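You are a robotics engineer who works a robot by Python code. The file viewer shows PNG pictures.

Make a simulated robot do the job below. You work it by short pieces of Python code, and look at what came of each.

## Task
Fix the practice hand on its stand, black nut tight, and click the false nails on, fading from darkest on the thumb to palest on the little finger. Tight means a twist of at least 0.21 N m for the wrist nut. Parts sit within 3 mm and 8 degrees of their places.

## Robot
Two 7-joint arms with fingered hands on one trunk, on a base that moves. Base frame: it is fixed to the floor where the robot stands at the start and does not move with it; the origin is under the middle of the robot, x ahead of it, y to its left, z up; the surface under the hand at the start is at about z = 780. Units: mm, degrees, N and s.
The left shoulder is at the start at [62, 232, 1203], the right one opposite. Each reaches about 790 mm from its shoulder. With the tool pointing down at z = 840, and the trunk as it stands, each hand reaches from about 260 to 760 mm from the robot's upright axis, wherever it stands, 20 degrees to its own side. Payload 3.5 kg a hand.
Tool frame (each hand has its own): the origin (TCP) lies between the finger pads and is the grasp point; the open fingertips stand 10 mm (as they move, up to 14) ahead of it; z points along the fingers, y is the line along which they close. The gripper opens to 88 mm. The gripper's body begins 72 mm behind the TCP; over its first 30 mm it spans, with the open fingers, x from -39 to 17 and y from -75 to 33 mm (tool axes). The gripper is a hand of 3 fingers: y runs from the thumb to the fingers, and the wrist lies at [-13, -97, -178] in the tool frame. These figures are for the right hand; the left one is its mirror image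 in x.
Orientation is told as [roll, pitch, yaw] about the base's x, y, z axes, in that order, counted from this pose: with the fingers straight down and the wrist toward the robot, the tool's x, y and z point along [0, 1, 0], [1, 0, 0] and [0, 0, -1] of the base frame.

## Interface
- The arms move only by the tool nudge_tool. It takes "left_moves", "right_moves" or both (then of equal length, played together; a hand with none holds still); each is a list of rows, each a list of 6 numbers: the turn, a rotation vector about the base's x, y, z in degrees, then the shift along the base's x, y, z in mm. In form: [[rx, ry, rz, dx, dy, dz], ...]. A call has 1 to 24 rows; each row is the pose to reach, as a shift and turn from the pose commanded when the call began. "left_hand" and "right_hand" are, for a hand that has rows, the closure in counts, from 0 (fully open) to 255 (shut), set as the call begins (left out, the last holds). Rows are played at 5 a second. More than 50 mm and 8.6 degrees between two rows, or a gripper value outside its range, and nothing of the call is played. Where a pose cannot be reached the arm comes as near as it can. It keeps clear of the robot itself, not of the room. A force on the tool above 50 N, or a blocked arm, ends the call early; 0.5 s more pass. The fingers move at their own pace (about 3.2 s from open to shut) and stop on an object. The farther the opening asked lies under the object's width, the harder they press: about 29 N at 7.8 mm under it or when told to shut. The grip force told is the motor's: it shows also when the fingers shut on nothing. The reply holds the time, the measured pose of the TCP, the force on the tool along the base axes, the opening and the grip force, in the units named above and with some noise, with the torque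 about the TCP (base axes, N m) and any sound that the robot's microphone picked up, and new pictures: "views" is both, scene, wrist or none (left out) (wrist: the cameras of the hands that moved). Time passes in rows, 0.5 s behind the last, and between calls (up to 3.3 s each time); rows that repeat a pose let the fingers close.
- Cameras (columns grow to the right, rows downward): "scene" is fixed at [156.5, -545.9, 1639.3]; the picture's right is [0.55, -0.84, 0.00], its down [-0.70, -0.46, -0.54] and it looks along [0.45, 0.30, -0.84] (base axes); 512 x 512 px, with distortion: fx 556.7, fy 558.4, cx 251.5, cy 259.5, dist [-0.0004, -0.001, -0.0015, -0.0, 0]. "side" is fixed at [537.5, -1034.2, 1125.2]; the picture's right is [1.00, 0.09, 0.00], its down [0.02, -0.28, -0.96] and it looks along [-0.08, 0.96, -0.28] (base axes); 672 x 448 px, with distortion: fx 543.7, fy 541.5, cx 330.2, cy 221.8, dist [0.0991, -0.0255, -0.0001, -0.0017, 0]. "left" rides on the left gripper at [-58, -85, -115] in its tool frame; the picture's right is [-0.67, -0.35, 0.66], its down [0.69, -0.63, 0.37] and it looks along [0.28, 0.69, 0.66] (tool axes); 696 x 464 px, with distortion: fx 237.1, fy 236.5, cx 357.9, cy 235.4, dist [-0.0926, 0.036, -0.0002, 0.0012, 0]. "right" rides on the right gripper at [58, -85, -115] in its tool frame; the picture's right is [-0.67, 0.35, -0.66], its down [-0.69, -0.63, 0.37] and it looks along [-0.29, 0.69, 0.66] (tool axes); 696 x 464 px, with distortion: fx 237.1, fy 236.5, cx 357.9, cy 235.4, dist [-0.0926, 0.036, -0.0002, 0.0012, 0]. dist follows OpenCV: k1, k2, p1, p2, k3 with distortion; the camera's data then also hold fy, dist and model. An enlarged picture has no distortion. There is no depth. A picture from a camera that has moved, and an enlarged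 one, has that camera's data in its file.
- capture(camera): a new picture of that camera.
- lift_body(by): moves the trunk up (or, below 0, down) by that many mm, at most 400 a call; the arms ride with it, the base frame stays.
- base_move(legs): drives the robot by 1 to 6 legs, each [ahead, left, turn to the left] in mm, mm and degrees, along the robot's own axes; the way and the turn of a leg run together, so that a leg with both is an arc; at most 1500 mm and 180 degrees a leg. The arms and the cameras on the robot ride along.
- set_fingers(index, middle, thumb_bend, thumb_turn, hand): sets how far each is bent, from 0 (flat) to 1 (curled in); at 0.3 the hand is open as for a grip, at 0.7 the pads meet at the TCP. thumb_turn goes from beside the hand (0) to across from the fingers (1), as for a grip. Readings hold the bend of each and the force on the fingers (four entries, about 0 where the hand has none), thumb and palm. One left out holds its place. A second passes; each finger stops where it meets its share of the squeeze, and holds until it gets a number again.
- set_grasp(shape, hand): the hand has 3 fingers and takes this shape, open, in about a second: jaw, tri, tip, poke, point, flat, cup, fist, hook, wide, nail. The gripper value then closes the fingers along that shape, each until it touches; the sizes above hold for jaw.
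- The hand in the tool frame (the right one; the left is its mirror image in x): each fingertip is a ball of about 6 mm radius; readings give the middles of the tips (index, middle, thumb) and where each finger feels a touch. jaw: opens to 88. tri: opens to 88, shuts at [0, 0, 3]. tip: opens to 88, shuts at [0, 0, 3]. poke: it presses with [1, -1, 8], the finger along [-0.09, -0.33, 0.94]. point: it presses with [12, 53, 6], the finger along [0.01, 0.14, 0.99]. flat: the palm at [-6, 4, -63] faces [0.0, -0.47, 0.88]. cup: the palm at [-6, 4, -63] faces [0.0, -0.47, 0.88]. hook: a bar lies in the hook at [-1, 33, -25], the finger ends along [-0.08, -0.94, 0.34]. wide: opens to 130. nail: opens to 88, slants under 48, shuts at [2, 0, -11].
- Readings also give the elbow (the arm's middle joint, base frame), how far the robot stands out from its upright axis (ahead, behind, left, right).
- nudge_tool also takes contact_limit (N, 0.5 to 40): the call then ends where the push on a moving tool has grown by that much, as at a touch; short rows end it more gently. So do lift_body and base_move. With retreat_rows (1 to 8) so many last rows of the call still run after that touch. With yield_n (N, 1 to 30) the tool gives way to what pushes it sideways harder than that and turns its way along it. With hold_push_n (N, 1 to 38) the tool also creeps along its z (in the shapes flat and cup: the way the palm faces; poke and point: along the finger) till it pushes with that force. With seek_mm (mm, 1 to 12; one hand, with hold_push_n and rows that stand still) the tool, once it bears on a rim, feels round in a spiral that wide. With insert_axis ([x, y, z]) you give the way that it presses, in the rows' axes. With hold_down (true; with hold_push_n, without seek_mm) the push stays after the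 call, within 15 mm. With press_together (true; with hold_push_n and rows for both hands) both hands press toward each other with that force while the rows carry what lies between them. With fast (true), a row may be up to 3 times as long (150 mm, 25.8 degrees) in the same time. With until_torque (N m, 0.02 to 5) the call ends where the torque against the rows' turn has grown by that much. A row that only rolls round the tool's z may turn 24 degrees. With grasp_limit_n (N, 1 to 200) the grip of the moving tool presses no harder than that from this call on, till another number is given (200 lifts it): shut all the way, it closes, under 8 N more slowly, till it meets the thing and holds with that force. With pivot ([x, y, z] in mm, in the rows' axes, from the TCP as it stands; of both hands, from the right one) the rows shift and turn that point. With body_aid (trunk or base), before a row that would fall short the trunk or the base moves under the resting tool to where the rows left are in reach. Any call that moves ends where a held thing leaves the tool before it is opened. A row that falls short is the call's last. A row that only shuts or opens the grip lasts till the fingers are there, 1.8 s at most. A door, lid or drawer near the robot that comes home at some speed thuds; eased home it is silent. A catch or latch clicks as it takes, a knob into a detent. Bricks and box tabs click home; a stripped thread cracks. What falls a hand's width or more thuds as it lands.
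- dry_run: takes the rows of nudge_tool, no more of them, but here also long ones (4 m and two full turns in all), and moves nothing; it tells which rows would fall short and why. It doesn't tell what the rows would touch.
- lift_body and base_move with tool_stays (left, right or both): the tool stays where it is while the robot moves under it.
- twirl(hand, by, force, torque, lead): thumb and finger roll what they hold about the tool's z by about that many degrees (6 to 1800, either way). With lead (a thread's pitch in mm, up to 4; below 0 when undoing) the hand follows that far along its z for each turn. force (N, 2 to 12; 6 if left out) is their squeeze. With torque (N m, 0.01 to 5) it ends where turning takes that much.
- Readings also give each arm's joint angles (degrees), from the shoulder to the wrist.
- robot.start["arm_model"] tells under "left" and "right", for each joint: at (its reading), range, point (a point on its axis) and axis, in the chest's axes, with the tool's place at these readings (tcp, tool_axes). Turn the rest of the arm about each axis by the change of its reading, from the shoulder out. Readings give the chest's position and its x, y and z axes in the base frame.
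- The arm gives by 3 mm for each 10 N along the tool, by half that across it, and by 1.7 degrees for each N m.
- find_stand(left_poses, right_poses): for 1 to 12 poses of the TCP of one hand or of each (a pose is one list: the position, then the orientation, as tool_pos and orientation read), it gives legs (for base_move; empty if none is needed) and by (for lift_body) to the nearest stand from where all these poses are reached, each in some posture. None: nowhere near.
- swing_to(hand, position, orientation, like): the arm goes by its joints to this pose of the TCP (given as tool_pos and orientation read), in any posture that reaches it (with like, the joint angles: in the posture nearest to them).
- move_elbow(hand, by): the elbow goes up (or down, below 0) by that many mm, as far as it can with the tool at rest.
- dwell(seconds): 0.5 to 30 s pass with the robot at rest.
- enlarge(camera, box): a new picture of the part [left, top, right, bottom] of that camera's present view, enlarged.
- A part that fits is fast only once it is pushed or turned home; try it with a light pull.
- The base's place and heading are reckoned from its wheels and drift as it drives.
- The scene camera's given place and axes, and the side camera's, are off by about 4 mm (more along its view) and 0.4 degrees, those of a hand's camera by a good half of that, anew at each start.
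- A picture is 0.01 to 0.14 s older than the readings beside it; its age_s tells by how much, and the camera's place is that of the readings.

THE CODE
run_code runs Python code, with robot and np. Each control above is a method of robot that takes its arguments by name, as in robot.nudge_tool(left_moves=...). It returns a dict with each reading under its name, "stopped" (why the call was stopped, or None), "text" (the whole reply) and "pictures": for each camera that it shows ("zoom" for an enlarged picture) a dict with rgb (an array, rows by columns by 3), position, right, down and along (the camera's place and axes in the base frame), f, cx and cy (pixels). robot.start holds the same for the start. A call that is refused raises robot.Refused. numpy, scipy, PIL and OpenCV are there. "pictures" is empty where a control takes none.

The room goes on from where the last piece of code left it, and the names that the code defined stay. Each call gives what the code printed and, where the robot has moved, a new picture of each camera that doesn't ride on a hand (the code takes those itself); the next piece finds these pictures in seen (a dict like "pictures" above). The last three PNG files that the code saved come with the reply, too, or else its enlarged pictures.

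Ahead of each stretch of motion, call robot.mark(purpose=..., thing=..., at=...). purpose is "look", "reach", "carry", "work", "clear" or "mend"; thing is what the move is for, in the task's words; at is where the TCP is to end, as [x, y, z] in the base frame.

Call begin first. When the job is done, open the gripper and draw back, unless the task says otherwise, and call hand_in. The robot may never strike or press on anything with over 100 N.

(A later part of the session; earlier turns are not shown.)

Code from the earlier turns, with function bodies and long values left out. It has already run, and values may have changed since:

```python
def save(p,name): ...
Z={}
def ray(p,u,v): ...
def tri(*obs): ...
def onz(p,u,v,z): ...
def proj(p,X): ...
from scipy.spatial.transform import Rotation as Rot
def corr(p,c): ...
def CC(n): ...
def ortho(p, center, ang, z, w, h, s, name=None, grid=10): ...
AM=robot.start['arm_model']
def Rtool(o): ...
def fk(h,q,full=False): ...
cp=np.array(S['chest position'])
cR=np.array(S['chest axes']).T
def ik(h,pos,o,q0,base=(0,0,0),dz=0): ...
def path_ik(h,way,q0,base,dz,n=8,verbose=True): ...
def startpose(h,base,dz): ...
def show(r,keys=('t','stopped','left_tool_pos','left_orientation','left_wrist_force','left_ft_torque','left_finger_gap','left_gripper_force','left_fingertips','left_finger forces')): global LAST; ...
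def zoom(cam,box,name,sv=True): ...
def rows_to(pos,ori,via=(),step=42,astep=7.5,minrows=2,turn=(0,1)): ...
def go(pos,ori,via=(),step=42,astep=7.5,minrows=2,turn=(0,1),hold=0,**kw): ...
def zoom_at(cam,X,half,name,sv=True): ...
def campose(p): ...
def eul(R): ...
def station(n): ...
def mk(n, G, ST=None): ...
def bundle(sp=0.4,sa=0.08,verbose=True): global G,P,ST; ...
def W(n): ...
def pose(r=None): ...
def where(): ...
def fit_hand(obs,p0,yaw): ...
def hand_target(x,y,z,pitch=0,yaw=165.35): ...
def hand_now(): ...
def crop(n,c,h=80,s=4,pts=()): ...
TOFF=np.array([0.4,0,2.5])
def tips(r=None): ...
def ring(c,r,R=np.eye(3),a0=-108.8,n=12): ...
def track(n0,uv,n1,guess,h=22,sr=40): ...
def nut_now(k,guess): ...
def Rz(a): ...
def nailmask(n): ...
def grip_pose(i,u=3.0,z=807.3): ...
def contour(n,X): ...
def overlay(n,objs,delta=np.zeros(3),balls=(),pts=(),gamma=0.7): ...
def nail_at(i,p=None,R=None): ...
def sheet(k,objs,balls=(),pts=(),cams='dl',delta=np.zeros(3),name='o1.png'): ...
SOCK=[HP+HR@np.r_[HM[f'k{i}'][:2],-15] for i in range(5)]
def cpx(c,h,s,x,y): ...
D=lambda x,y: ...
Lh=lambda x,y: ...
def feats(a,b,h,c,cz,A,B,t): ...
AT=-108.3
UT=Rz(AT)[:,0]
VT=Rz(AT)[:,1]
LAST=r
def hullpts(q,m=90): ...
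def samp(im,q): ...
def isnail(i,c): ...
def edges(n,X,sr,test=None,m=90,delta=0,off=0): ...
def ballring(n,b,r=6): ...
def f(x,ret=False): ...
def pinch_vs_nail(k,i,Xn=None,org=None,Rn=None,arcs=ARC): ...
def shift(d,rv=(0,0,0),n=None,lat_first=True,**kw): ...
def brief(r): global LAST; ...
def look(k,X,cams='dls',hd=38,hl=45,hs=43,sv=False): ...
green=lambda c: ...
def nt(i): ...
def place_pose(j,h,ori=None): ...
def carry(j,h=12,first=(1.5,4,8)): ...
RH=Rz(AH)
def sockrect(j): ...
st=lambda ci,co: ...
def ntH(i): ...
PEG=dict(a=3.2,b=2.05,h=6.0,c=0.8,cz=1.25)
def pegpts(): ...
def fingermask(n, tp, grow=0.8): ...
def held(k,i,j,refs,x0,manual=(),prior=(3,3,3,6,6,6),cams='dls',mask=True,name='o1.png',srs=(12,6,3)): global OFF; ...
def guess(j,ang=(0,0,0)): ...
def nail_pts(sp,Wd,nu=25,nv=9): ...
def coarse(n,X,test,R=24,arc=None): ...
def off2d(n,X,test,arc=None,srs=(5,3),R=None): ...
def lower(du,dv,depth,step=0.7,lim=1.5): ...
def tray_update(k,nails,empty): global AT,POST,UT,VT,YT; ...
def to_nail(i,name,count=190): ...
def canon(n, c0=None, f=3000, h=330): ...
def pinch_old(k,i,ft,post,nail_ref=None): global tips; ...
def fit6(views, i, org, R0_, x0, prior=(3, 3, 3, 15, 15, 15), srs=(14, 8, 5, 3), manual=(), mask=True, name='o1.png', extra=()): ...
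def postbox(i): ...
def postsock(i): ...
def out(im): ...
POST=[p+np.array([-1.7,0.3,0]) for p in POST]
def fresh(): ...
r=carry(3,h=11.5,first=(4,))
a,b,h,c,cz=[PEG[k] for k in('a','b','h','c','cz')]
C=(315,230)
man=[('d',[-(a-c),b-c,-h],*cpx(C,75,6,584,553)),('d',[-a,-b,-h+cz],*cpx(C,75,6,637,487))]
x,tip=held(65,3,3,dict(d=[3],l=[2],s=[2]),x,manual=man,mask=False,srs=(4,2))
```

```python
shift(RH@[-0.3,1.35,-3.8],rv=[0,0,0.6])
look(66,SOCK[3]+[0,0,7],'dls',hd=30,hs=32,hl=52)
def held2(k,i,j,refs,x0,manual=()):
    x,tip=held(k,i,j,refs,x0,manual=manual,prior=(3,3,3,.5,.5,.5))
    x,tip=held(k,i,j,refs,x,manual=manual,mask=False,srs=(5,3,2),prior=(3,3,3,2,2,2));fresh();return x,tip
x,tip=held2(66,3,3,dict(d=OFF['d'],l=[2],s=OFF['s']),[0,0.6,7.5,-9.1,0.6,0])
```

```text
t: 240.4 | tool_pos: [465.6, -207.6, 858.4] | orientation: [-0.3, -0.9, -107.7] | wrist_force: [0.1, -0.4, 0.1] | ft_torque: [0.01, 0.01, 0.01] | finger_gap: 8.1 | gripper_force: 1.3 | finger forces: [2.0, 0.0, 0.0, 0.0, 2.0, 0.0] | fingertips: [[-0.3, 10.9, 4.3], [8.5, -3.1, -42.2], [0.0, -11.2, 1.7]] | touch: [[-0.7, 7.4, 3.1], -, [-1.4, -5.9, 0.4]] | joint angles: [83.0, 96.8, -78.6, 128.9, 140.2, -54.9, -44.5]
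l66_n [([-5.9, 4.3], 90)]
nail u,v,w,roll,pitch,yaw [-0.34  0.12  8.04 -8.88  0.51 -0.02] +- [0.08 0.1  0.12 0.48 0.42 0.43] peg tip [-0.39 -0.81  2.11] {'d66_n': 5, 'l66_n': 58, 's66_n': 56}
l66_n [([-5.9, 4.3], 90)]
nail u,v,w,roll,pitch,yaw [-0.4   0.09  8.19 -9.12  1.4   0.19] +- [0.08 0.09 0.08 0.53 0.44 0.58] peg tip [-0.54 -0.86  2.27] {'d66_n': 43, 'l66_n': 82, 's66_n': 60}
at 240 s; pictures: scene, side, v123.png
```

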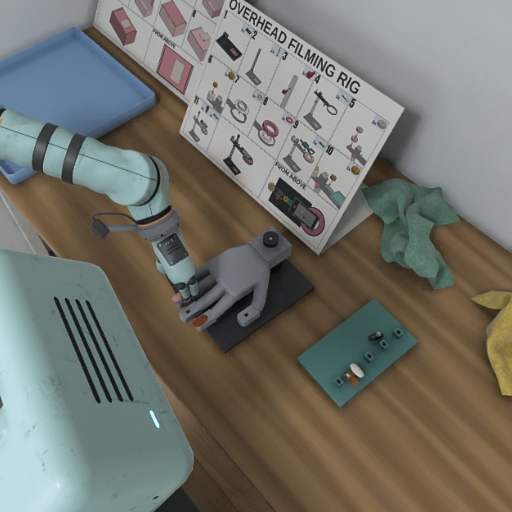

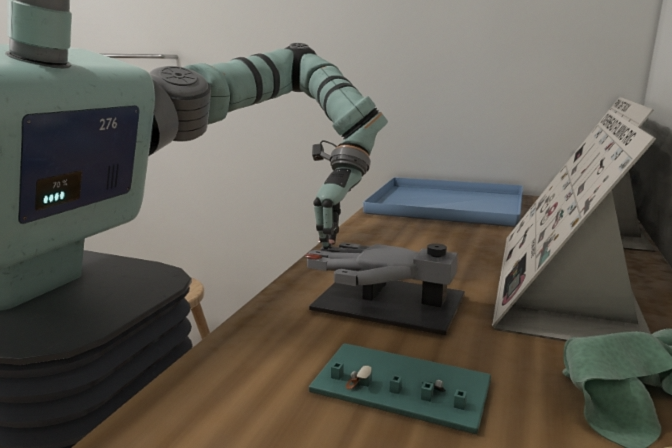

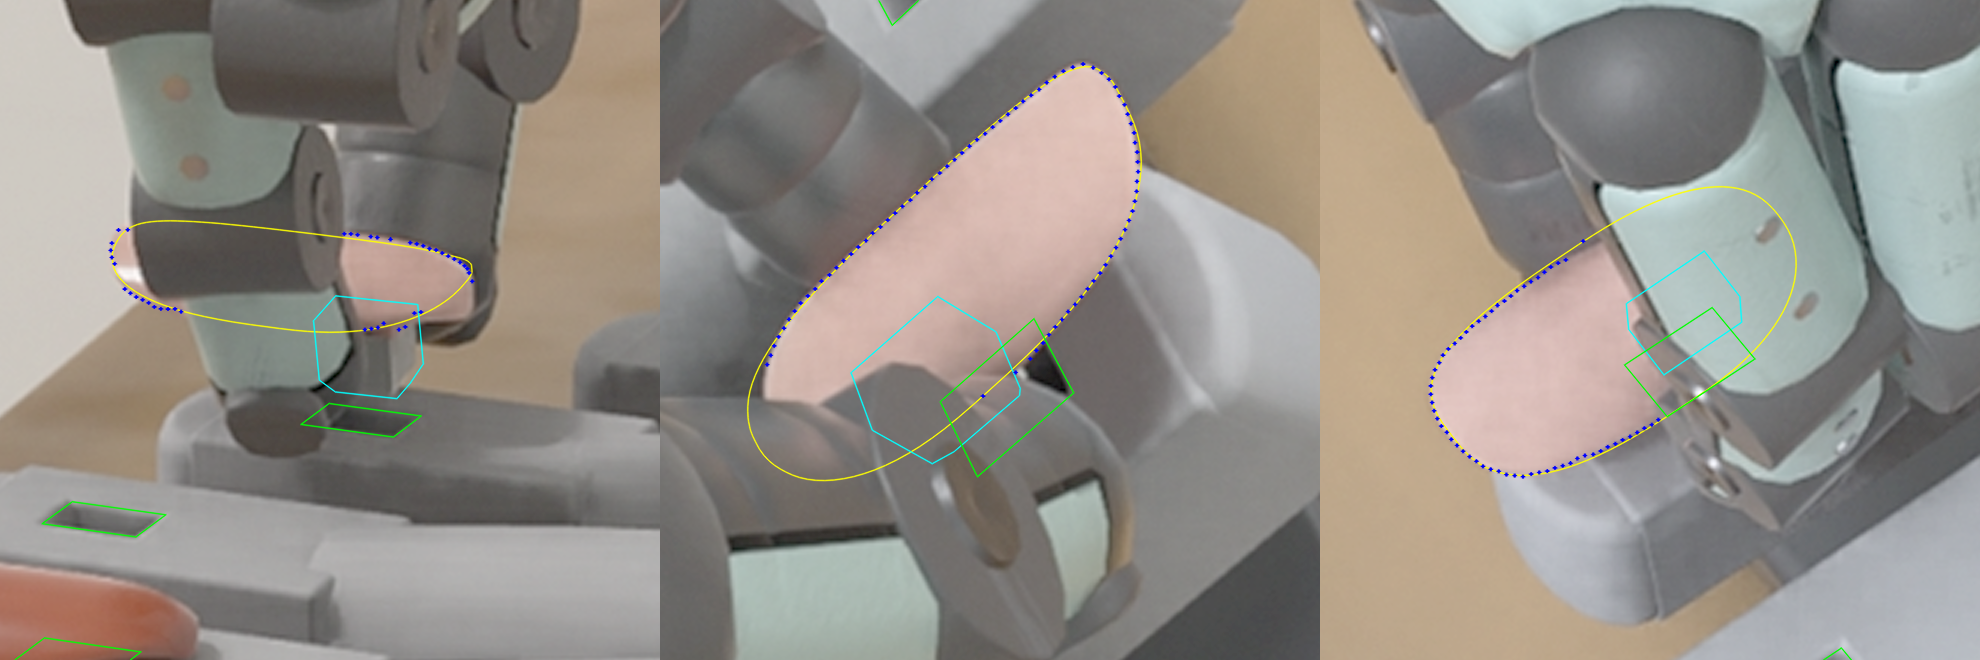

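```python
r=lower(0.15,0.55,5.2);print(r['stopped'])
look(67,SOCK[3]+[0,0,5],'dls',hd=30,hs=32,hl=52)
x,tip=held2(67,3,3,dict(d=OFF['d'],l=[2],s=OFF['s']),[0,0.6,3.2,-9.1,0.6,0])
```

```text
t: 242.1 | tool_pos: [463.7, -209.6, 855.4] | orientation: [-0.3, -0.8, -107.8] | wrist_force: [0.3, 1.0, 1.4] | ft_torque: [0.0, 0.01, 0.0] | finger_gap: 8.2 | gripper_force: 1.3 | finger forces: [0.8, 0.0, 0.0, 0.0, 2.7, 0.0] | fingertips: [[-0.2, 10.0, 4.1], [8.5, -3.1, -42.2], [-0.3, -9.7, 1.7]] | touch: [[-0.6, 6.1, 0.3], -, [0.0, -7.6, 5.1]] | joint angles: [82.7, 96.3, -78.7, 129.0, 139.2, -54.2, -44.2] | stopped in row 6 (left hand): the force on the tool changed by as much as was asked; the commanded pose now lies on the row's line, as far along as the tool got
cam-pose [ 464.39 -208.92  855.48] [  -0.22   -0.94 -107.83]
stopped in row 6 (left hand): the force on the tool changed by as much as was asked; the commanded pose now lies on the row's line, as far along as the tool got
l67_n [([-7.2, 4.0], 89)]
nail u,v,w,roll,pitch,yaw [ 0.8  -0.72  3.84 -9.17  0.56  0.25] +- [0.13 0.18 0.28 0.5  0.47 0.62] peg tip [ 0.75 -1.68 -2.09] {'d67_n': 2, 'l67_n': 3, 's67_n': 58}
l67_n [([-7.2, 4.0], 89)]
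nail u,v,w,roll,pitch,yaw [ 0.8  -0.95  3.92 -9.86  0.5   1.6 ] +- [0.18 0.19 0.29 1.55 1.11 1.11] peg tip [ 0.78 -1.98 -2.  ] {'d67_n': 4, 'l67_n': 2, 's67_n': 71}
at 242 s; pictures: scene, side, v124.png
```

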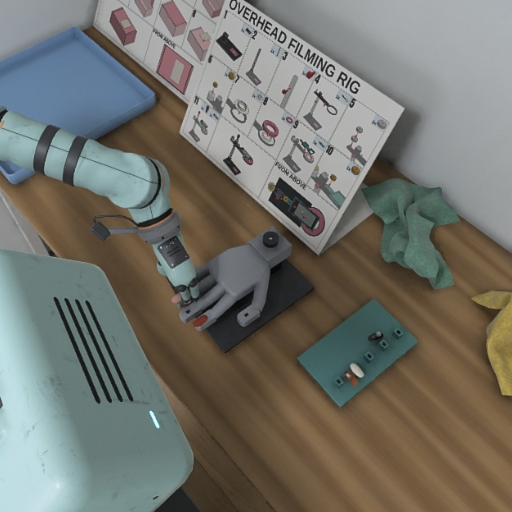

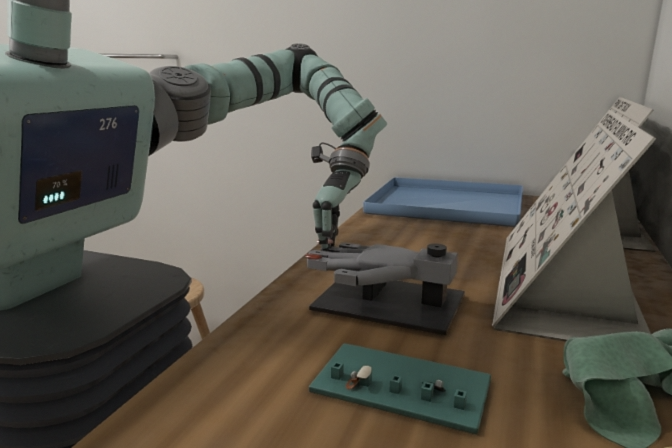

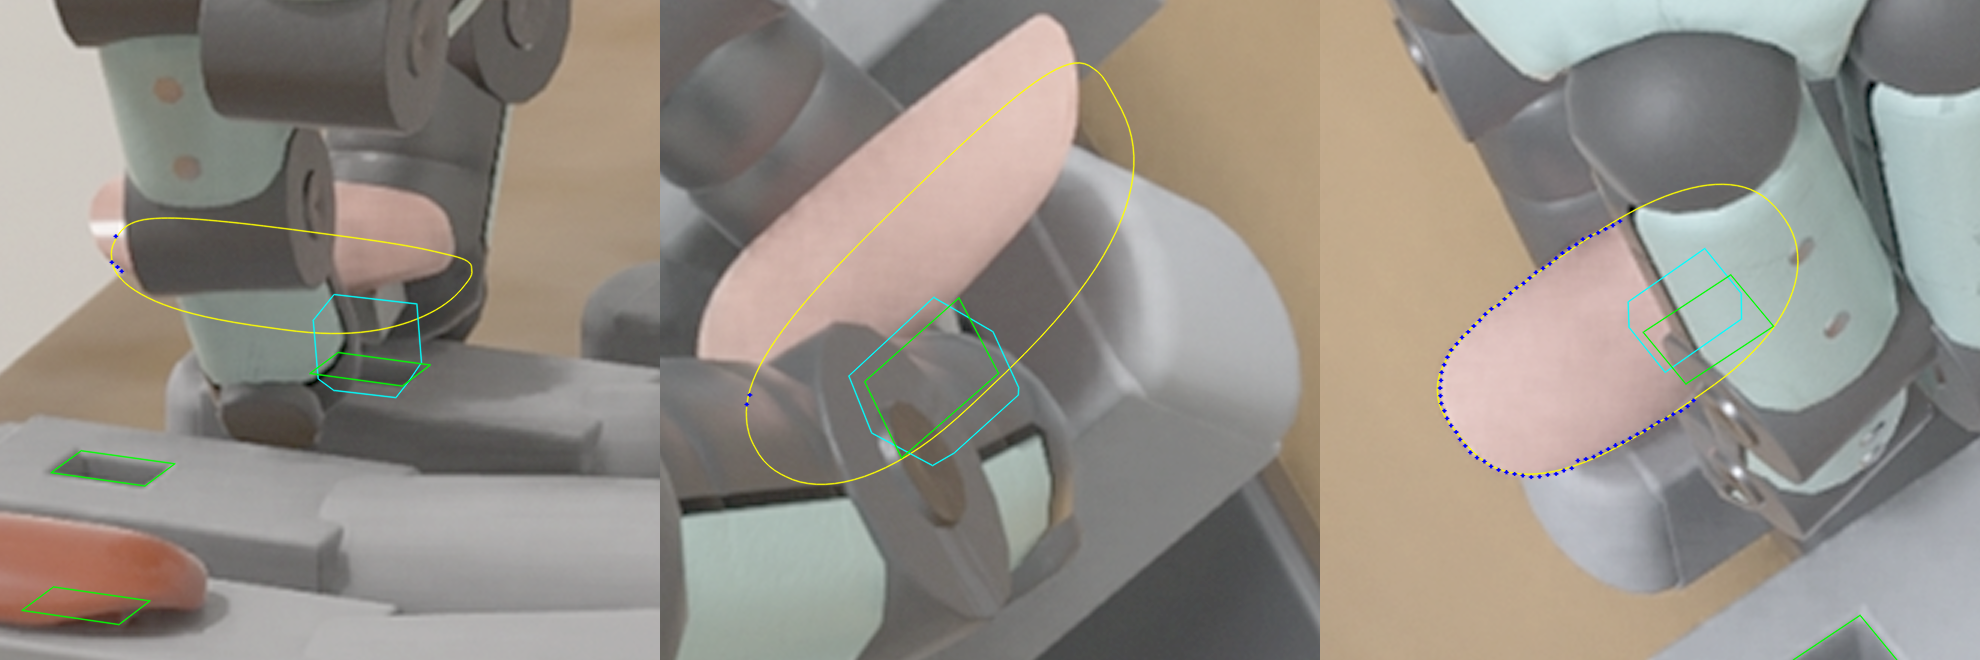

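```python
look(68,SOCK[3]+[0,0,5],'dls',hd=22,hs=26,hl=52)
OFF67=dict(OFF)
x,tip=held(67,3,3,dict(d=OFF['d'],l=[2],s=OFF['s']),[1.8,1.5,7,-22,0,0],prior=(3,3,3,15,15,15),srs=(14,8,5))
x,tip=held(67,3,3,dict(d=OFF['d'],l=[2],s=OFF['s']),x,mask=False,srs=(5,3,2),prior=(3,3,3,10,10,10));fresh()
def cr(n,X,h,s): return crop(n,proj(W(n),X)[0].round(),h,s)
out(np.hstack([cr('d68_n',SOCK[3]+[0,0,5],110,4),cr('l68_n',SOCK[3]+[0,0,5],110,4)]))
```

```text
l67_n [([-7.2, 4.0], 89)]
nail u,v,w,roll,pitch,yaw [  1.35   1.21   7.68 -17.28   1.2   -1.93] +- [0.1  0.26 0.25 0.66 1.12 1.33] peg tip [ 1.17 -0.56  1.95] {'d67_n': 11, 'l67_n': 62, 's67_n': 59}
l67_n [([-7.2, 4.0], 89)]
nail u,v,w,roll,pitch,yaw [  1.14   1.09   8.27 -16.8    3.93  -1.04] +- [0.09 0.08 0.08 0.54 0.47 0.58] peg tip [ 0.72 -0.64  2.54] {'d67_n': 37, 'l67_n': 82, 's67_n': 68}
at 242 s; pictures: v125.png, v126.png
```

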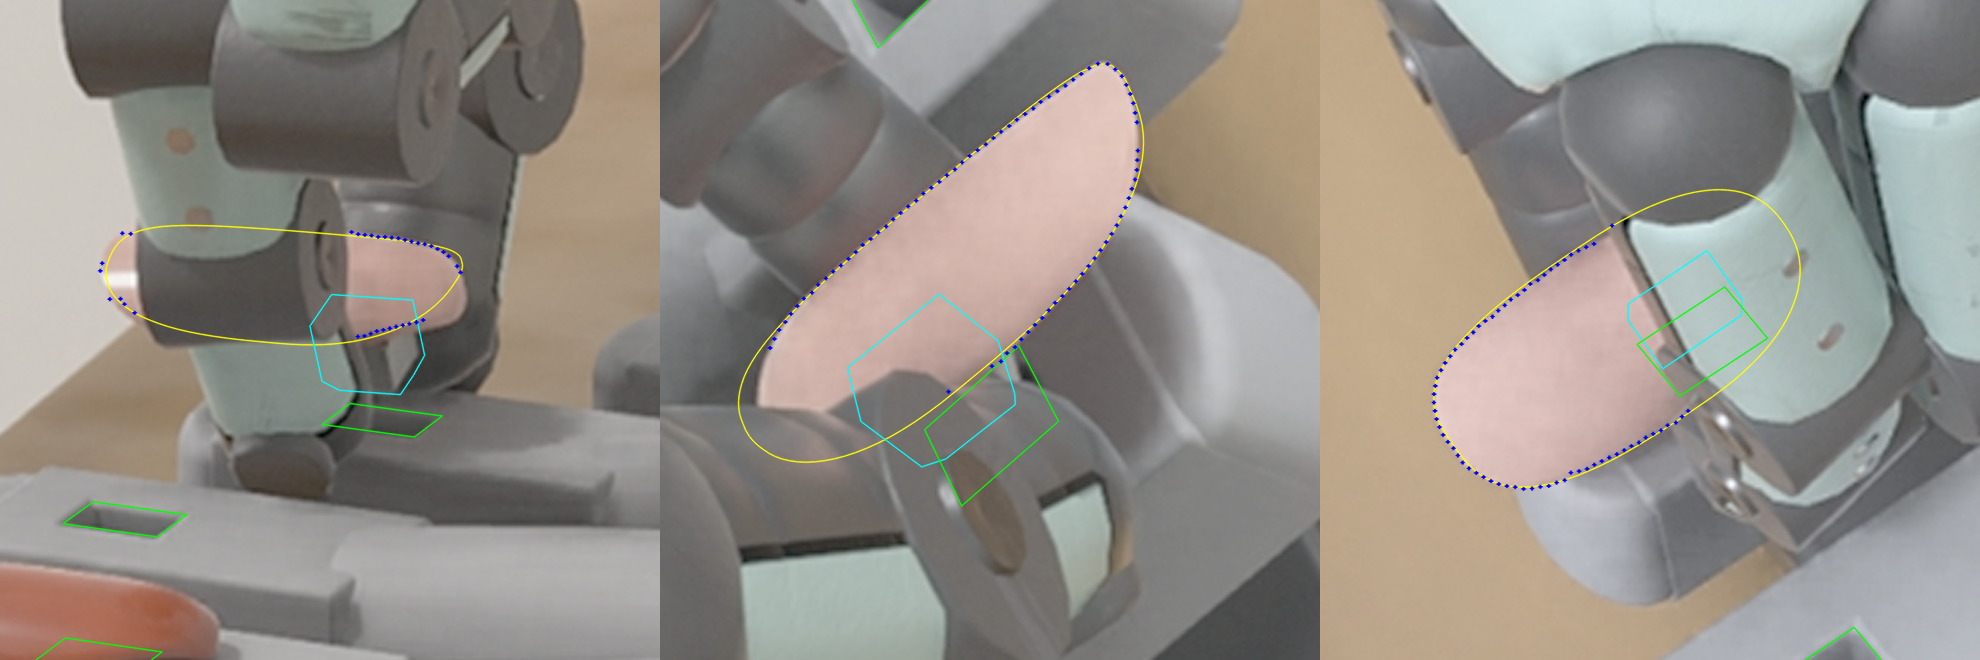

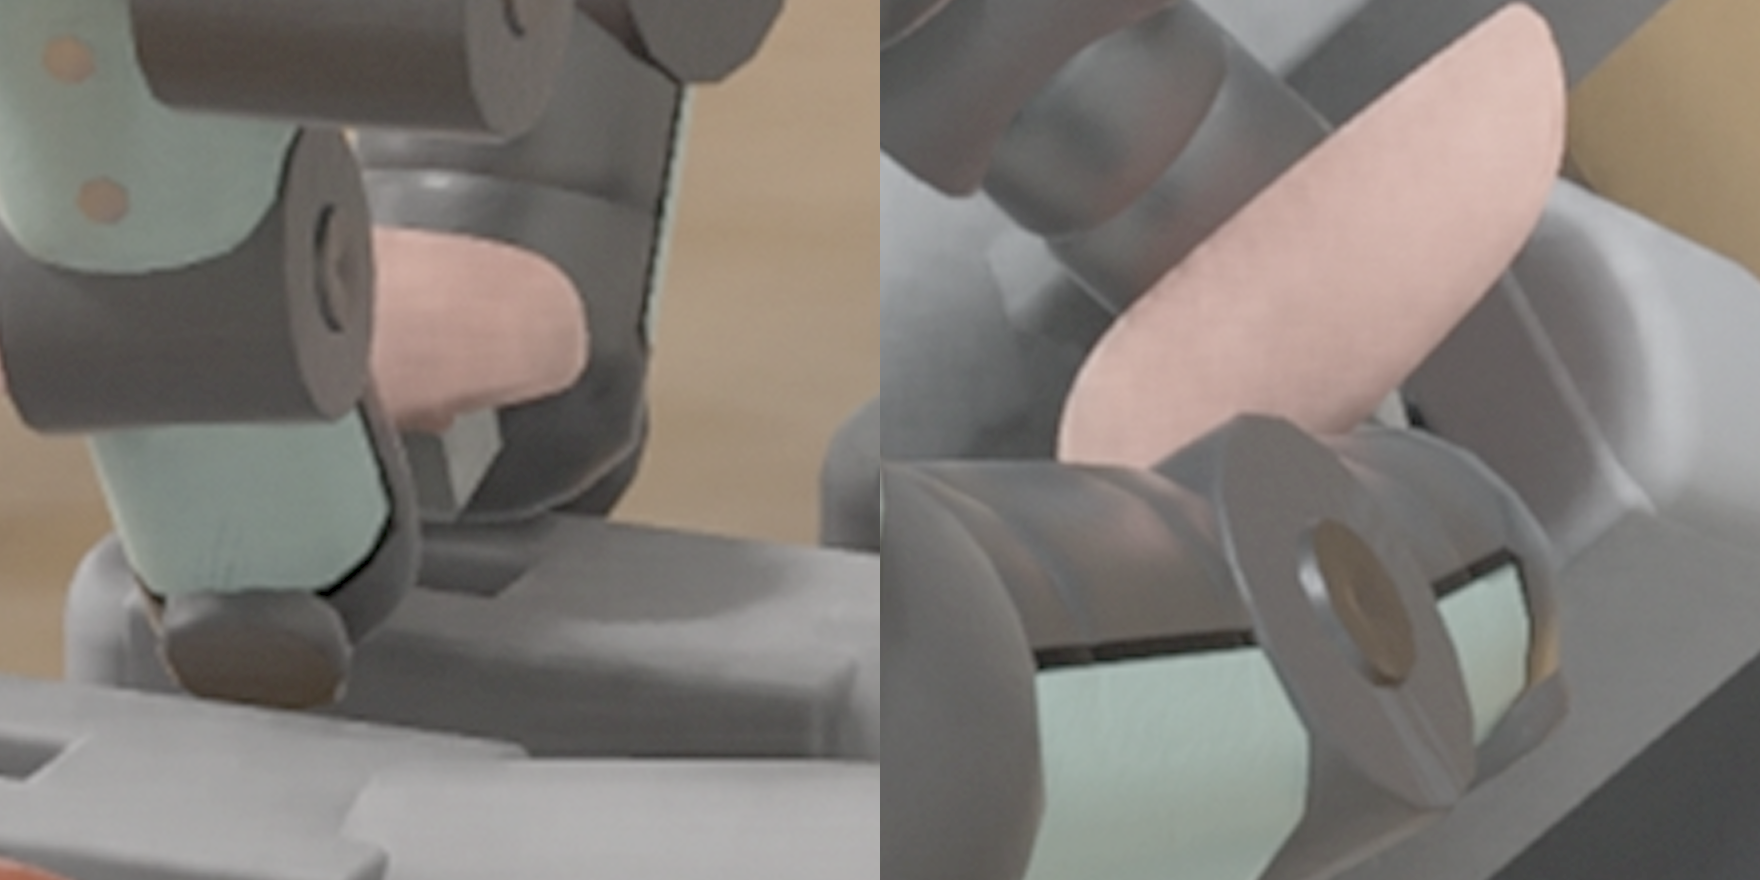

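```python
BP=np.array([610,-499,789.4]);OP=POST[0]+VT*20+UT*6+[0,0,-9]
zoom_at('side',BP,14,'d69_b',sv=False);zoom_at('scene',BP,14,'s69_b',sv=False)
zoom_at('side',OP,18,'d69_o',sv=False);zoom_at('scene',OP,16,'s69_o',sv=False)
g=lambda n:(255*(Z[n]['rgb'][:448]/255.)**0.55).astype(np.uint8)
out(np.vstack([np.hstack([g('d69_b'),g('s69_b')]),np.hstack([g('d69_o'),g('s69_o')])]))
print(TOFF,(tips()-SOCK[3])@RH)
```

```text
[0.4 0.  2.5] [[ 0.88 12.31  4.75]
 [-7.91 -1.61 50.79]
 [ 1.1  -7.43  6.82]]
at 242 s; pictures: v127.png
```

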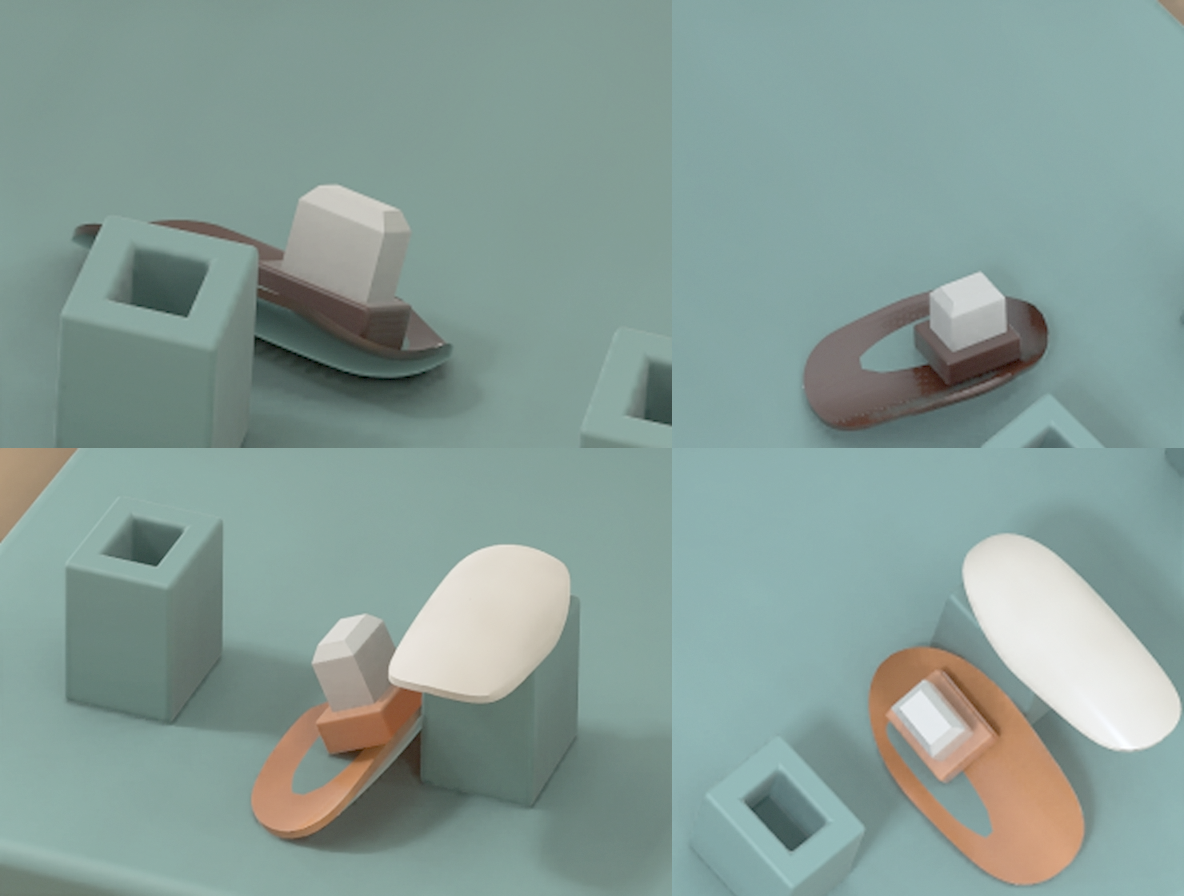

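```python
sc=seen['scene']
for nm,uv,z in [('tray',(297,356),785),('tray',(373,299),785),('tray',(418,340),785),('tray',(341,405),785),('base',(225,350),786),('base',(313,286),786)]:
    X=onz(sc,*uv,z);print(nm,X,(X-POST[2])@Rz(AT))
def tilt(yaw,lean):
    # lean>0: hand leans toward tool +x (azimuth yaw+90)
    R=Rtool([0,-1,yaw]);ax=np.array([np.cos(np.radians(yaw)),np.sin(np.radians(yaw)),0])
    return Rot.from_rotvec(-np.radians(lean)*ax).as_matrix()@R
print(-tilt(-18,30)[:,2],eul(tilt(-18,30)))
def dry(seq):
    p0,R0=pose();rows=[np.r_[np.degrees(Rot.from_matrix(R@R0.T).as_rotvec()),np.array(p)-p0].round(2).tolist() for p,R in seq]
    print(robot.dry_run(left_moves=rows)['text'])
S1=POST[1]-UT*45;S1[2]=798;print(S1)
dry([(SOCK[3]+[0,0,45],tilt(-108,0)),(S1+[0,0,60],tilt(-108,0)),(S1,tilt(-108,0)),(S1+[0,0,25],tilt(-60,-10)),(S1,tilt(-18,-24)),(S1+[0,0,80],tilt(-18,0)),(SOCK[3]+[0,0,45],tilt(-18,30)),(SOCK[3]+[-5,3,10],tilt(-18,30))])
```

```text
tray [ 500.03 -410.81  785.  ] [-70.03 -89.38 -13.61]
tray [ 664.02 -467.75  785.  ] [-66.06  84.17 -13.61]
tray [ 635.03 -565.56  785.  ] [ 35.93  86.53 -13.61]
tray [ 467.15 -510.17  785.  ] [ 34.63 -90.25 -13.61]
base [ 443.74 -306.03  786.  ] [-152.53 -175.06  -12.61]
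base [ 628.96 -367.25  786.  ] [-150.99   20.01  -12.61]
[0.14 0.48 0.87] [-30.    -0.87 -17.5 ]
[ 545.04 -451.58  798.  ]
left hand would fall short: row 7, 8 (row 7: joint 4 at its end (1 is at the shoulder); short by 87.0 mm and 11.0 degrees; another posture of the arm reaches the last pose; with body_aid the robot looks for a place from which the rows are in reach)
left fingertips at the last pose, as now bent (base frame): [[470.0, -209.0, 851.0], [466.0, -177.0, 886.0], [451.0, -202.0, 852.0]]
at 242 s; pictures: scene, side
```

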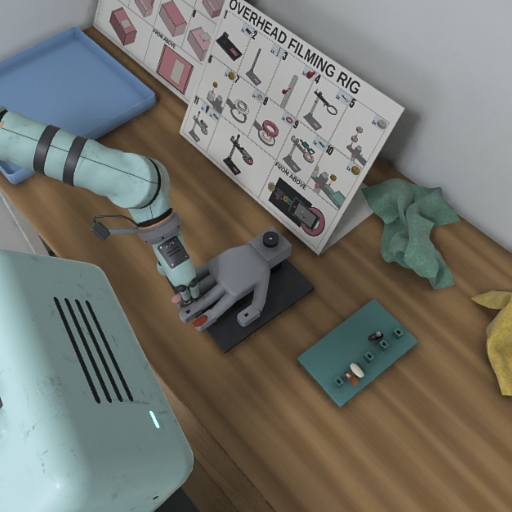

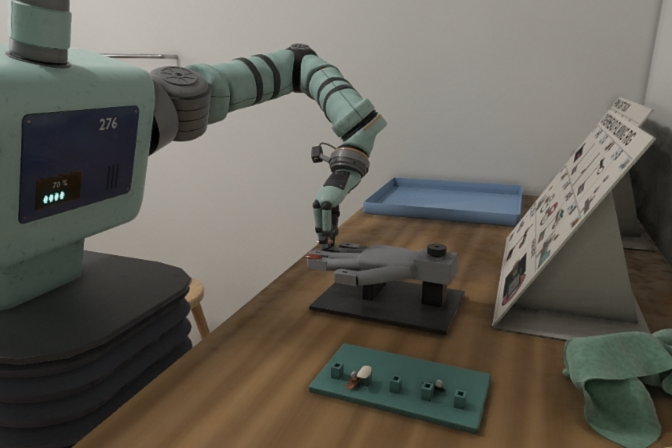

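```python
print(cp,cR.T,LAST['chest position'],LAST['chest axes'])
lo,hi=np.array(AM['left']['range']).T
_ax=[np.array(a)/np.linalg.norm(a) for a in AM['left']['axis']];_pt=[np.array(a) for a in AM['left']['point']]
def rod(a,t):
    K=np.array([[0,-a[2],a[1]],[a[2],0,-a[0]],[-a[1],a[0],0]]);return np.eye(3)+np.sin(t)*K+(1-np.cos(t))*K@K
def fkl(q,c,Rc):
    m=AM['left'];R=Rc.copy();t=np.array(c,float);P=[];A=[]
    for i in range(7):
        P.append(R@_pt[i]+t);A.append(R@_ax[i]);Ri=rod(_ax[i],np.radians(q[i]-m['at'][i]));t=t+R@(_pt[i]-Ri@_pt[i]);R=R@Ri
    return R@np.array(m['tcp'])+t,R@np.array(m['tool_axes']).T,np.array(P),np.array(A)
def ikl(p,R,q,c,Rc,it=25):
    q=np.array(q,float)
    for _ in range(it):
        x,Rq,P,A=fkl(q,c,Rc);e=np.r_[p-x,200*Rot.from_matrix(R@Rq.T).as_rotvec()]
        J=np.r_[np.cross(A,x-P).T,200*A.T]*np.pi/180
        g=np.clip(lo+20-q,0,None)-np.clip(q-hi+20,0,None);Ji=J.T@np.linalg.inv(J@J.T+0.02*np.eye(6))
        dq=Ji@e+(np.eye(7)-Ji@J)@g*0.2;q=np.clip(q+dq*min(1,12/np.abs(dq).max()),lo+3,hi-3)
        if np.abs(dq).max()<0.2:break
    return q,np.linalg.norm(e),P
def chest(d=(0,0,0)):
    return np.array(LAST['chest position'])+Rz(LAST['robot x, y, heading'][2])@np.array(d,float),np.array(LAST['chest axes']).T
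def pathl(seq,d=(0,0,0),q=None,verbose=False,start=None):
    c,Rc=chest(d);q=np.array(LAST['left_joint angles'] if q is None else q);p0,R0_=start or pose(LAST);res=[]
    for nm,p,R in seq:
        rv=Rot.from_matrix(R@R0_.T).as_rotvec();E=0
        for t in np.linspace(0,1,7)[1:]:
            q,e,P=ikl(p0+(p-p0)*t+[0,0,40*np.sin(np.pi*t)],Rot.from_rotvec(rv*t).as_matrix()@R0_,q,c,Rc);E=max(E,e)
        mg=min((q-lo).min(),(hi-q).min());res.append((E,mg));p0,R0_=p,R
        if verbose: print(nm,q.round(0),'err %.1f margin %.0f'%(E,mg),'elbow',P[3].round(0),'wrist',P[5].round(0))
    return np.array(res)
x,Rq,P,A=fkl(LAST['left_joint angles'],*chest());print(x,eul(Rq),P.round(0))
S1=POST[1]-UT*45;S1[2]=798
up=np.array([0,0,10.])
SEQ=[('pink down',S1,tilt(-108,0)),('pink pick',S1,tilt(-18,-24)),('pink place',SOCK[3]+up,tilt(-18,30)),
('white pick',POST[1]+up,tilt(-18,0)),('white place',SOCK[4]+up,tilt(-108,0)),
('brown peg',BP+up,tilt(-37,-42)),('brown down',S1,tilt(-18,48)),('brown pick',S1,tilt(-18,-24)),('brown place',SOCK[0]+up,tilt(-18,25)),
('orange peg',OP+up,tilt(-100,35)),('orange down',S1,tilt(-135,-55)),('mid',S1,tilt(-45,0)),('orange pick',S1,tilt(45,-24)),('orange place',SOCK[2]+up,tilt(-18,30))]
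for d in [(0,0,0),(-100,0,0),(-100,-60,0),(-60,-60,80),(-130,-100,0)]:
    print(d);pathl(SEQ,d,verbose=True)
```

```text
rist [ 537.  -97. 1030.]
brown peg [  96.   18.  -85.   81. -161.  105.  169.] err 145.6 margin 3 elbow [ 480. -231. 1020.] wrist [ 462. -510.  953.]
brown down [  27.   -7.   -2.  113. -161.   88.  169.] err 170.4 margin 3 elbow [ 255. -182.  767.] wrist [ 488. -279.  906.]
brown pick [  85.   28.  -69.  105. -161.  125.  169.] err 219.2 margin 3 elbow [ 490. -160.  983.] wrist [ 433. -442.  994.]
brown place [  27.   26.   -4.  141. -161.  117.  169.] err 215.9 margin 3 elbow [316. -23. 793.] wrist [ 426. -180. 1007.]
orange peg [  72.   11.  -28.   54. -132.  114.  111.] err 75.1 margin 32 elbow [ 448. -207.  913.] wrist [ 643. -417.  937.]
orange down [  39.   25.  -24.  107. -133.   70.   62.] err 0.6 margin 31 elbow [364. -63. 810.] wrist [ 518. -284.  909.]
mid [  57.   28.  -40.  110. -161.   99.  169.] err 100.8 margin 3 elbow [434. -99. 870.] wrist [ 482. -361.  978.]
orange pick [  95.   17.  -69.   70. -161.  161.  169.] err 291.7 margin 3 elbow [ 478. -236. 1020.] wrist [ 522. -520. 1017.]
orange place [  12.   23.   15.  141. -161.  120.  169.] err 303.7 margin 3 elbow [234.   4. 777.] wrist [422. -92. 973.]
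(-100, 0, 0)
pink down [ 94.  29. -79.  49. 144. -71. -47.] err 0.5 margin 20 elbow [ 400. -149. 1026.] wrist [ 588. -360.  974.]
pink pick [ 125.   10. -129.   69.  101.  -66.  100.] err 0.5 margin 18 elbow [ 346. -267. 1140.] wrist [ 431. -478.  964.]
pink place [ 119.   92. -129.  129.   38.  -19.  115.] err 0.9 margin 15 elbow [ 291.  126. 1165.] wrist [ 402.  -82. 1001.]
white pick [ 124.   18. -124.   76.   89.  -48.  109.] err 0.3 margin 23 elbow [ 364. -231. 1153.] wrist [ 440. -452.  985.]
white place [ 90.  81. -84.  97. 153. -68. -55.] err 0.2 margin 11 elbow [ 339.   97. 1104.] wrist [ 537.  -97. 1030.]
brown peg [ 106.    1. -107.   36.   76.  -73.   63.] err 0.5 margin 24 elbow [ 336. -287. 1035.] wrist [ 465. -525.  939.]
brown down [ 81.  47. -80.  88.  47. -22. 109.] err 0.1 margin 56 elbow [394. -34. 997.] wrist [ 493. -288.  906.]
brown pick [ 112.   17. -107.   70.   88.  -85.  102.] err 0.2 margin 40 elbow [ 377. -227. 1093.] wrist [ 431. -478.  964.]
brown place [100.  73. -96. 120.  59. -43. 111.] err 0.4 margin 24 elbow [ 363.   59. 1117.] wrist [ 429. -199. 1009.]
orange peg [  91.   10.  -56.   17.  150. -105.  -19.] err 44.9 margin 14 elbow [ 352. -259. 1008.] wrist [ 598. -390.  940.]
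orange down [ 167.   22.   -7.    5.  110. -110. -169.] err 987.7 margin 3 elbow [ 186. -184. 1364.] wrist [ 301. -271. 1612.]
mid [ 167.   52.   75.    5.  161. -101. -167.] err 1255.8 margin 3 elbow [ 231.  -27. 1350.] wrist [ 368.    9. 1600.]
orange pick [ 167.  144.  132.    5.   88.  -42. -169.] err 1391.9 margin 3 elbow [113. 185. 978.] wrist [124. 462. 902.]
orange place [ 167.  144.  113.    5.   68. -161. -169.] err 1297.2 margin 3 elbow [104. 185. 978.] wrist [116. 462. 901.]
(-100, -60, 0)
pink down [ 90.  37. -76.  55. 143. -73. -48.] err 0.2 margin 21 elbow [ 389. -158. 1023.] wrist [ 588. -360.  974.]
pink pick [ 117.   25. -118.   81.   87.  -76.  104.] err 0.3 margin 29 elbow [ 371. -251. 1130.] wrist [ 431. -478.  964.]
pink place [ 116.  101. -127.  124.   78.  -13.   65.] err 0.4 margin 20 elbow [ 239.   98. 1154.] wrist [ 402.  -82. 1000.]
white pick [ 116.   33. -113.   86.   78.  -57.  109.] err 0.3 margin 34 elbow [ 380. -214. 1135.] wrist [ 440. -451.  985.]
white place [ 81.  85. -75.  91. 157. -78. -59.] err 0.1 margin 7 elbow [ 305.   60. 1093.] wrist [ 537.  -97. 1030.]
brown peg [101.  16. -96.  56.  64. -81.  68.] err 0.6 margin 39 elbow [ 365. -275. 1037.] wrist [ 465. -525.  939.]
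brown down [ 72.  54. -70.  90.  66. -22.  84.] err 0.3 margin 54 elbow [361. -44. 981.] wrist [ 493. -288.  906.]
brown pick [100.  30. -92.  81.  77. -97. 101.] err 0.8 margin 53 elbow [ 387. -209. 1056.] wrist [ 431. -478.  964.]
brown place [ 79.  82. -74. 119.  70. -44.  90.] err 0.2 margin 25 elbow [ 312.   54. 1080.] wrist [ 428. -199. 1009.]
orange peg [  93.   10.  -52.    5.  152. -116.  -23.] err 33.6 margin 3 elbow [ 361. -266.  997.] wrist [ 609. -401.  941.]
orange down [  53.   36.  -30.   83.  110.  -61. -101.] err 3.0 margin 54 elbow [319. -79. 878.] wrist [ 519. -284.  909.]
mid [ 64.  31. -37.  88.  66. -85.  45.] err 0.6 margin 54 elbow [ 347. -128.  907.] wrist [ 483. -372.  974.]
orange pick [  99.   -6.  -48.    9.   66. -128.  128.] err 12.9 margin 7 elbow [ 317. -342. 1005.] wrist [ 508. -553.  970.]
orange place [ 167.  144.  125.    5.  103. -161. -139.] err 1166.9 margin 3 elbow [ 94. 127. 978.] wrist [106. 404. 901.]
(-60, -60, 80)
pink down [ 84.  39. -82.  63. 139. -59. -54.] err 0.1 margin 25 elbow [ 421. -147. 1072.] wrist [ 588. -360.  974.]
pink pick [ 104.   24. -113.   84.   75.  -84.  115.] err 0.2 margin 34 elbow [ 418. -252. 1141.] wrist [ 431. -478.  964.]
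pink place [  77.   99. -101.  126.    8.  -12.  124.] err 0.3 margin 18 elbow [ 281.   96. 1191.] wrist [ 402.  -82. 1001.]
white pick [ 104.   31. -110.   90.   64.  -63.  122.] err 0.3 margin 37 elbow [ 426. -218. 1152.] wrist [ 440. -451.  985.]
white place [ 109.   81. -129.   97.  -33.   52.   60.] err 16.2 margin 18 elbow [ 358.   22. 1221.] wrist [ 537.  -97. 1030.]
brown peg [ 108.    7. -128.   59.   74.  -67.   88.] err 36.7 margin 19 elbow [ 382. -326. 1129.] wrist [ 465. -525.  939.]
brown down [ 71.  53. -84.  91.  12. -13. 133.] err 0.6 margin 39 elbow [ 395.  -57. 1045.] wrist [ 493. -288.  906.]
brown pick [ 114.   18. -127.   83.   81.  -71.  118.] err 1.0 margin 20 elbow [ 402. -290. 1179.] wrist [ 431. -478.  964.]
brown place [ 101.   77. -118.  122.   20.  -31.  136.] err 0.2 margin 22 elbow [ 373.   11. 1197.] wrist [ 429. -199. 1009.]
orange peg [  93.   12. -124.   17.  -24.   97.   81.] err 20.2 margin 15 elbow [ 374. -297. 1034.] wrist [ 624. -412.  949.]
orange down [ 70.  51. -81.  85. -29.  22.  15.] err 0.7 margin 59 elbow [ 395.  -61. 1042.] wrist [ 519. -284.  909.]
mid [  98.   44. -108.   93.   52.  -37.   85.] err 0.8 margin 39 elbow [ 431. -144. 1141.] wrist [ 483. -372.  974.]
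orange pick [  97.   -5. -115.   18.  128. -117.  136.] err 0.6 margin 16 elbow [ 340. -361. 1064.] wrist [ 517. -565.  964.]
orange place [  82.   97. -106.  130.    5.  -19.  132.] err 0.2 margin 14 elbow [ 292.   90. 1190.] wrist [ 386. -105. 1001.]
(-130, -100, 0)
pink down [ 88.  32. -65.  38. 142. -87. -53.] err 0.1 margin 22 elbow [ 346. -209. 1010.] wrist [ 588. -360.  974.]
pink pick [ 105.   33. -102.   78.   78.  -83.   95.] err 0.2 margin 45 elbow [ 350. -230. 1083.] wrist [ 431. -478.  964.]
pink place [ 88. 102. -95. 113. 117. -19.  27.] err 0.3 margin 31 elbow [ 199.   74. 1132.] wrist [ 402.  -82. 1001.]
white pick [105.  39. -99.  82.  75. -62.  97.] err 0.2 margin 48 elbow [ 352. -200. 1092.] wrist [ 440. -451.  985.]
white place [ 71.  78. -57.  77. 156. -94. -55.] err 0.3 margin 8 elbow [ 276.   20. 1055.] wrist [ 537.  -97. 1030.]
brown peg [ 93.  19. -80.  52.  52. -79.  56.] err 0.3 margin 42 elbow [ 330. -281. 1005.] wrist [ 465. -525.  939.]
brown down [ 62.  49. -50.  81.  89. -34.  53.] err 0.4 margin 63 elbow [303. -74. 936.] wrist [ 493. -288.  907.]
brown pick [ 90.  33. -78.  78.  68. -98.  89.] err 0.2 margin 56 elbow [ 348. -208. 1016.] wrist [ 431. -478.  964.]
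brown place [ 64.  79. -54. 110.  83. -48.  71.] err 0.3 margin 34 elbow [ 263.   33. 1044.] wrist [ 428. -199. 1009.]
orange peg [  92.   14.  -49.    6.  149. -119.  -23.] err 52.5 margin 4 elbow [ 330. -275.  999.] wrist [ 587. -392.  947.]
orange down [  56.   38.  -29.   73.  119.  -66. -109.] err 25.0 margin 45 elbow [ 291. -110.  894.] wrist [ 519. -284.  909.]
mid [ 70.  40. -46.  81.  73. -72.  39.] err 0.5 margin 63 elbow [ 325. -133.  948.] wrist [ 483. -372.  974.]
orange pick [ 100.   -2.  -60.    5.   72. -119.  119.] err 21.3 margin 3 elbow [ 290. -359. 1016.] wrist [ 502. -549.  975.]
orange place [ 167.  144.  125.    5.  113. -161. -123.] err 1217.6 margin 3 elbow [ 55.  96. 978.] wrist [ 66. 373. 901.]
at 242 s; pictures: none, as the robot has not moved
```

```python
print(cp,cR.T.round(3),(np.array(LAST['chest position'])-[36.9,-320.5,0])@Rz(-15.2),(np.array(LAST['chest axes'])@Rz(-15.2)).round(3))
for d in [(0,0,80),(0,0,120),(-40,-60,40),(-40,-100,0),(-60,-80,0),(-70,-60,0),(-20,-120,20),(-50,-110,0)]:
    r_=pathl(SEQ,d);print(d,'\n  err',r_[:,0].round(0).astype(int).tolist(),'\n  margin',r_[:,1].round(0).astype(int).tolist())
```

```text
[   4.4   -1.  1180.1] [[ 0.99  0.   -0.11]
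 [ 0.    1.    0.  ]
 [ 0.11 -0.    0.99]] [  46.72    1.19 1062.7 ] [[ 0.97  0.   -0.25]
 [-0.    1.    0.  ]
 [ 0.25  0.    0.97]]
(0, 0, 80) 
  err [0, 1, 22, 17, 47, 34, 1, 1, 1, 1, 1, 1, 1, 42] 
  margin [42, 41, 3, 42, 11, 18, 18, 27, 9, 24, 46, 42, 15, 3]
(0, 0, 120) 
  err [0, 1, 0, 1, 13, 0, 0, 1, 1, 1, 1, 1, 1, 2] 
  margin [42, 39, 8, 46, 8, 21, 19, 28, 14, 19, 53, 46, 10, 5]
(-40, -60, 40) 
  err [1, 0, 1, 1, 0, 1, 0, 1, 0, 1, 0, 1, 1, 0] 
  margin [28, 35, 11, 41, 8, 42, 43, 47, 14, 17, 49, 44, 5, 8]
(-40, -100, 0) 
  err [0, 1, 1, 0, 5, 0, 1, 1, 1, 0, 0, 0, 10, 39] 
  margin [25, 37, 14, 38, 3, 47, 38, 42, 13, 16, 45, 38, 3, 10]
(-60, -80, 0) 
  err [0, 1, 1, 0, 0, 1, 0, 1, 0, 0, 1, 0, 0, 14] 
  margin [23, 32, 15, 37, 4, 47, 43, 49, 16, 17, 50, 44, 6, 11]
(-70, -60, 0) 
  err [0, 1, 0, 0, 0, 1, 0, 0, 0, 8, 1, 0, 0, 139] 
  margin [23, 29, 15, 33, 5, 42, 46, 47, 18, 16, 53, 48, 9, 11]
(-20, -120, 20) 
  err [0, 0, 1, 1, 5, 0, 1, 1, 1, 0, 0, 0, 11, 2] 
  margin [26, 37, 15, 32, 3, 54, 36, 36, 12, 15, 43, 34, 11, 9]
(-50, -110, 0) 
  err [0, 1, 1, 0, 7, 1, 1, 1, 0, 0, 0, 0, 0, 25] 
  margin [23, 37, 17, 39, 3, 53, 41, 43, 16, 16, 48, 40, 5, 13]
at 242 s; pictures: none, as the robot has not moved
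```

```python
robot.mark(purpose='mend',thing='pink false nail',at=[545,-451.6,799.5])
p0,_=pose();t=np.r_[S1[:2],805.]
rows=rows_to(t,[0,-1,-107.8],via=[p0+[2,-6,24],[p0[0]*.35+t[0]*.65,p0[1]*.35+t[1]*.65,880],t+[-2,6,24]],minrows=16,step=34)
rows=[[0,0,0,0,0,z] for z in(1.5,4,8)]+[x for i,x in enumerate(rows) if x[5]>13 or i>5]
a,b=np.array(rows[-2]),np.array(rows[-1]);rows=rows[:-1]+[(0.3*a+0.7*b).tolist(),b.tolist()]
print(np.array(rows)[:,3:]+p0)
tx=robot.dry_run(left_moves=rows)['text'];assert tx.startswith('every'),tx
r=robot.nudge_tool(left_moves=rows);brief(r);p,_=where()
look(70,p-[0,0,6],'dls',hd=30,hs=32,hl=52)
out(np.hstack([overlay(f'{c}70_n',[])[:448] for c in 'dls']))
```

```text
[[ 464.39 -208.92  856.98]
 [ 464.39 -208.92  859.48]
 [ 464.39 -208.92  863.48]
 [ 465.11 -211.08  869.56]
 [ 466.5  -215.26  879.49]
 [ 469.27 -223.56  879.62]
 [ 473.95 -237.65  879.74]
 [ 480.52 -257.41  879.84]
 [ 488.6  -281.74  879.92]
 [ 497.55 -308.69  879.96]
 [ 506.54 -335.73  879.99]
 [ 514.64 -360.12  880.  ]
 [ 521.74 -381.5   877.86]
 [ 528.97 -403.25  868.93]
 [ 535.34 -422.44  856.1 ]
 [ 540.1  -436.75  842.3 ]
 [ 542.92 -445.25  829.7 ]
 [ 544.34 -449.5   816.94]
 [ 544.83 -450.96  808.58]
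 [ 545.04 -451.58  805.  ]]
t: 246.4 | tool_pos: [543.6, -454.0, 806.0] | orientation: [-0.3, -1.0, -107.3] | wrist_force: [0.3, -0.7, 0.4] | ft_torque: [0.01, 0.01, 0.01] | finger_gap: 7.0 | gripper_force: 1.4 | finger forces: [1.4, 0.1, 0.0, 0.0, 1.4, 0.0] | fingertips: [[-0.2, 10.0, 4.1], [8.5, -3.1, -42.2], [-0.3, -9.7, 1.7]] | touch: [[-1.1, 5.6, 0.8], -, [-1.5, -4.8, 0.3]] | joint angles: [92.5, 45.6, -81.9, 89.7, 125.7, -53.1, -26.4]
cam-pose [ 543.94 -452.81  806.25] [  -0.19   -1.16 -107.52]
at 246 s; pictures: scene, side, v128.png
```

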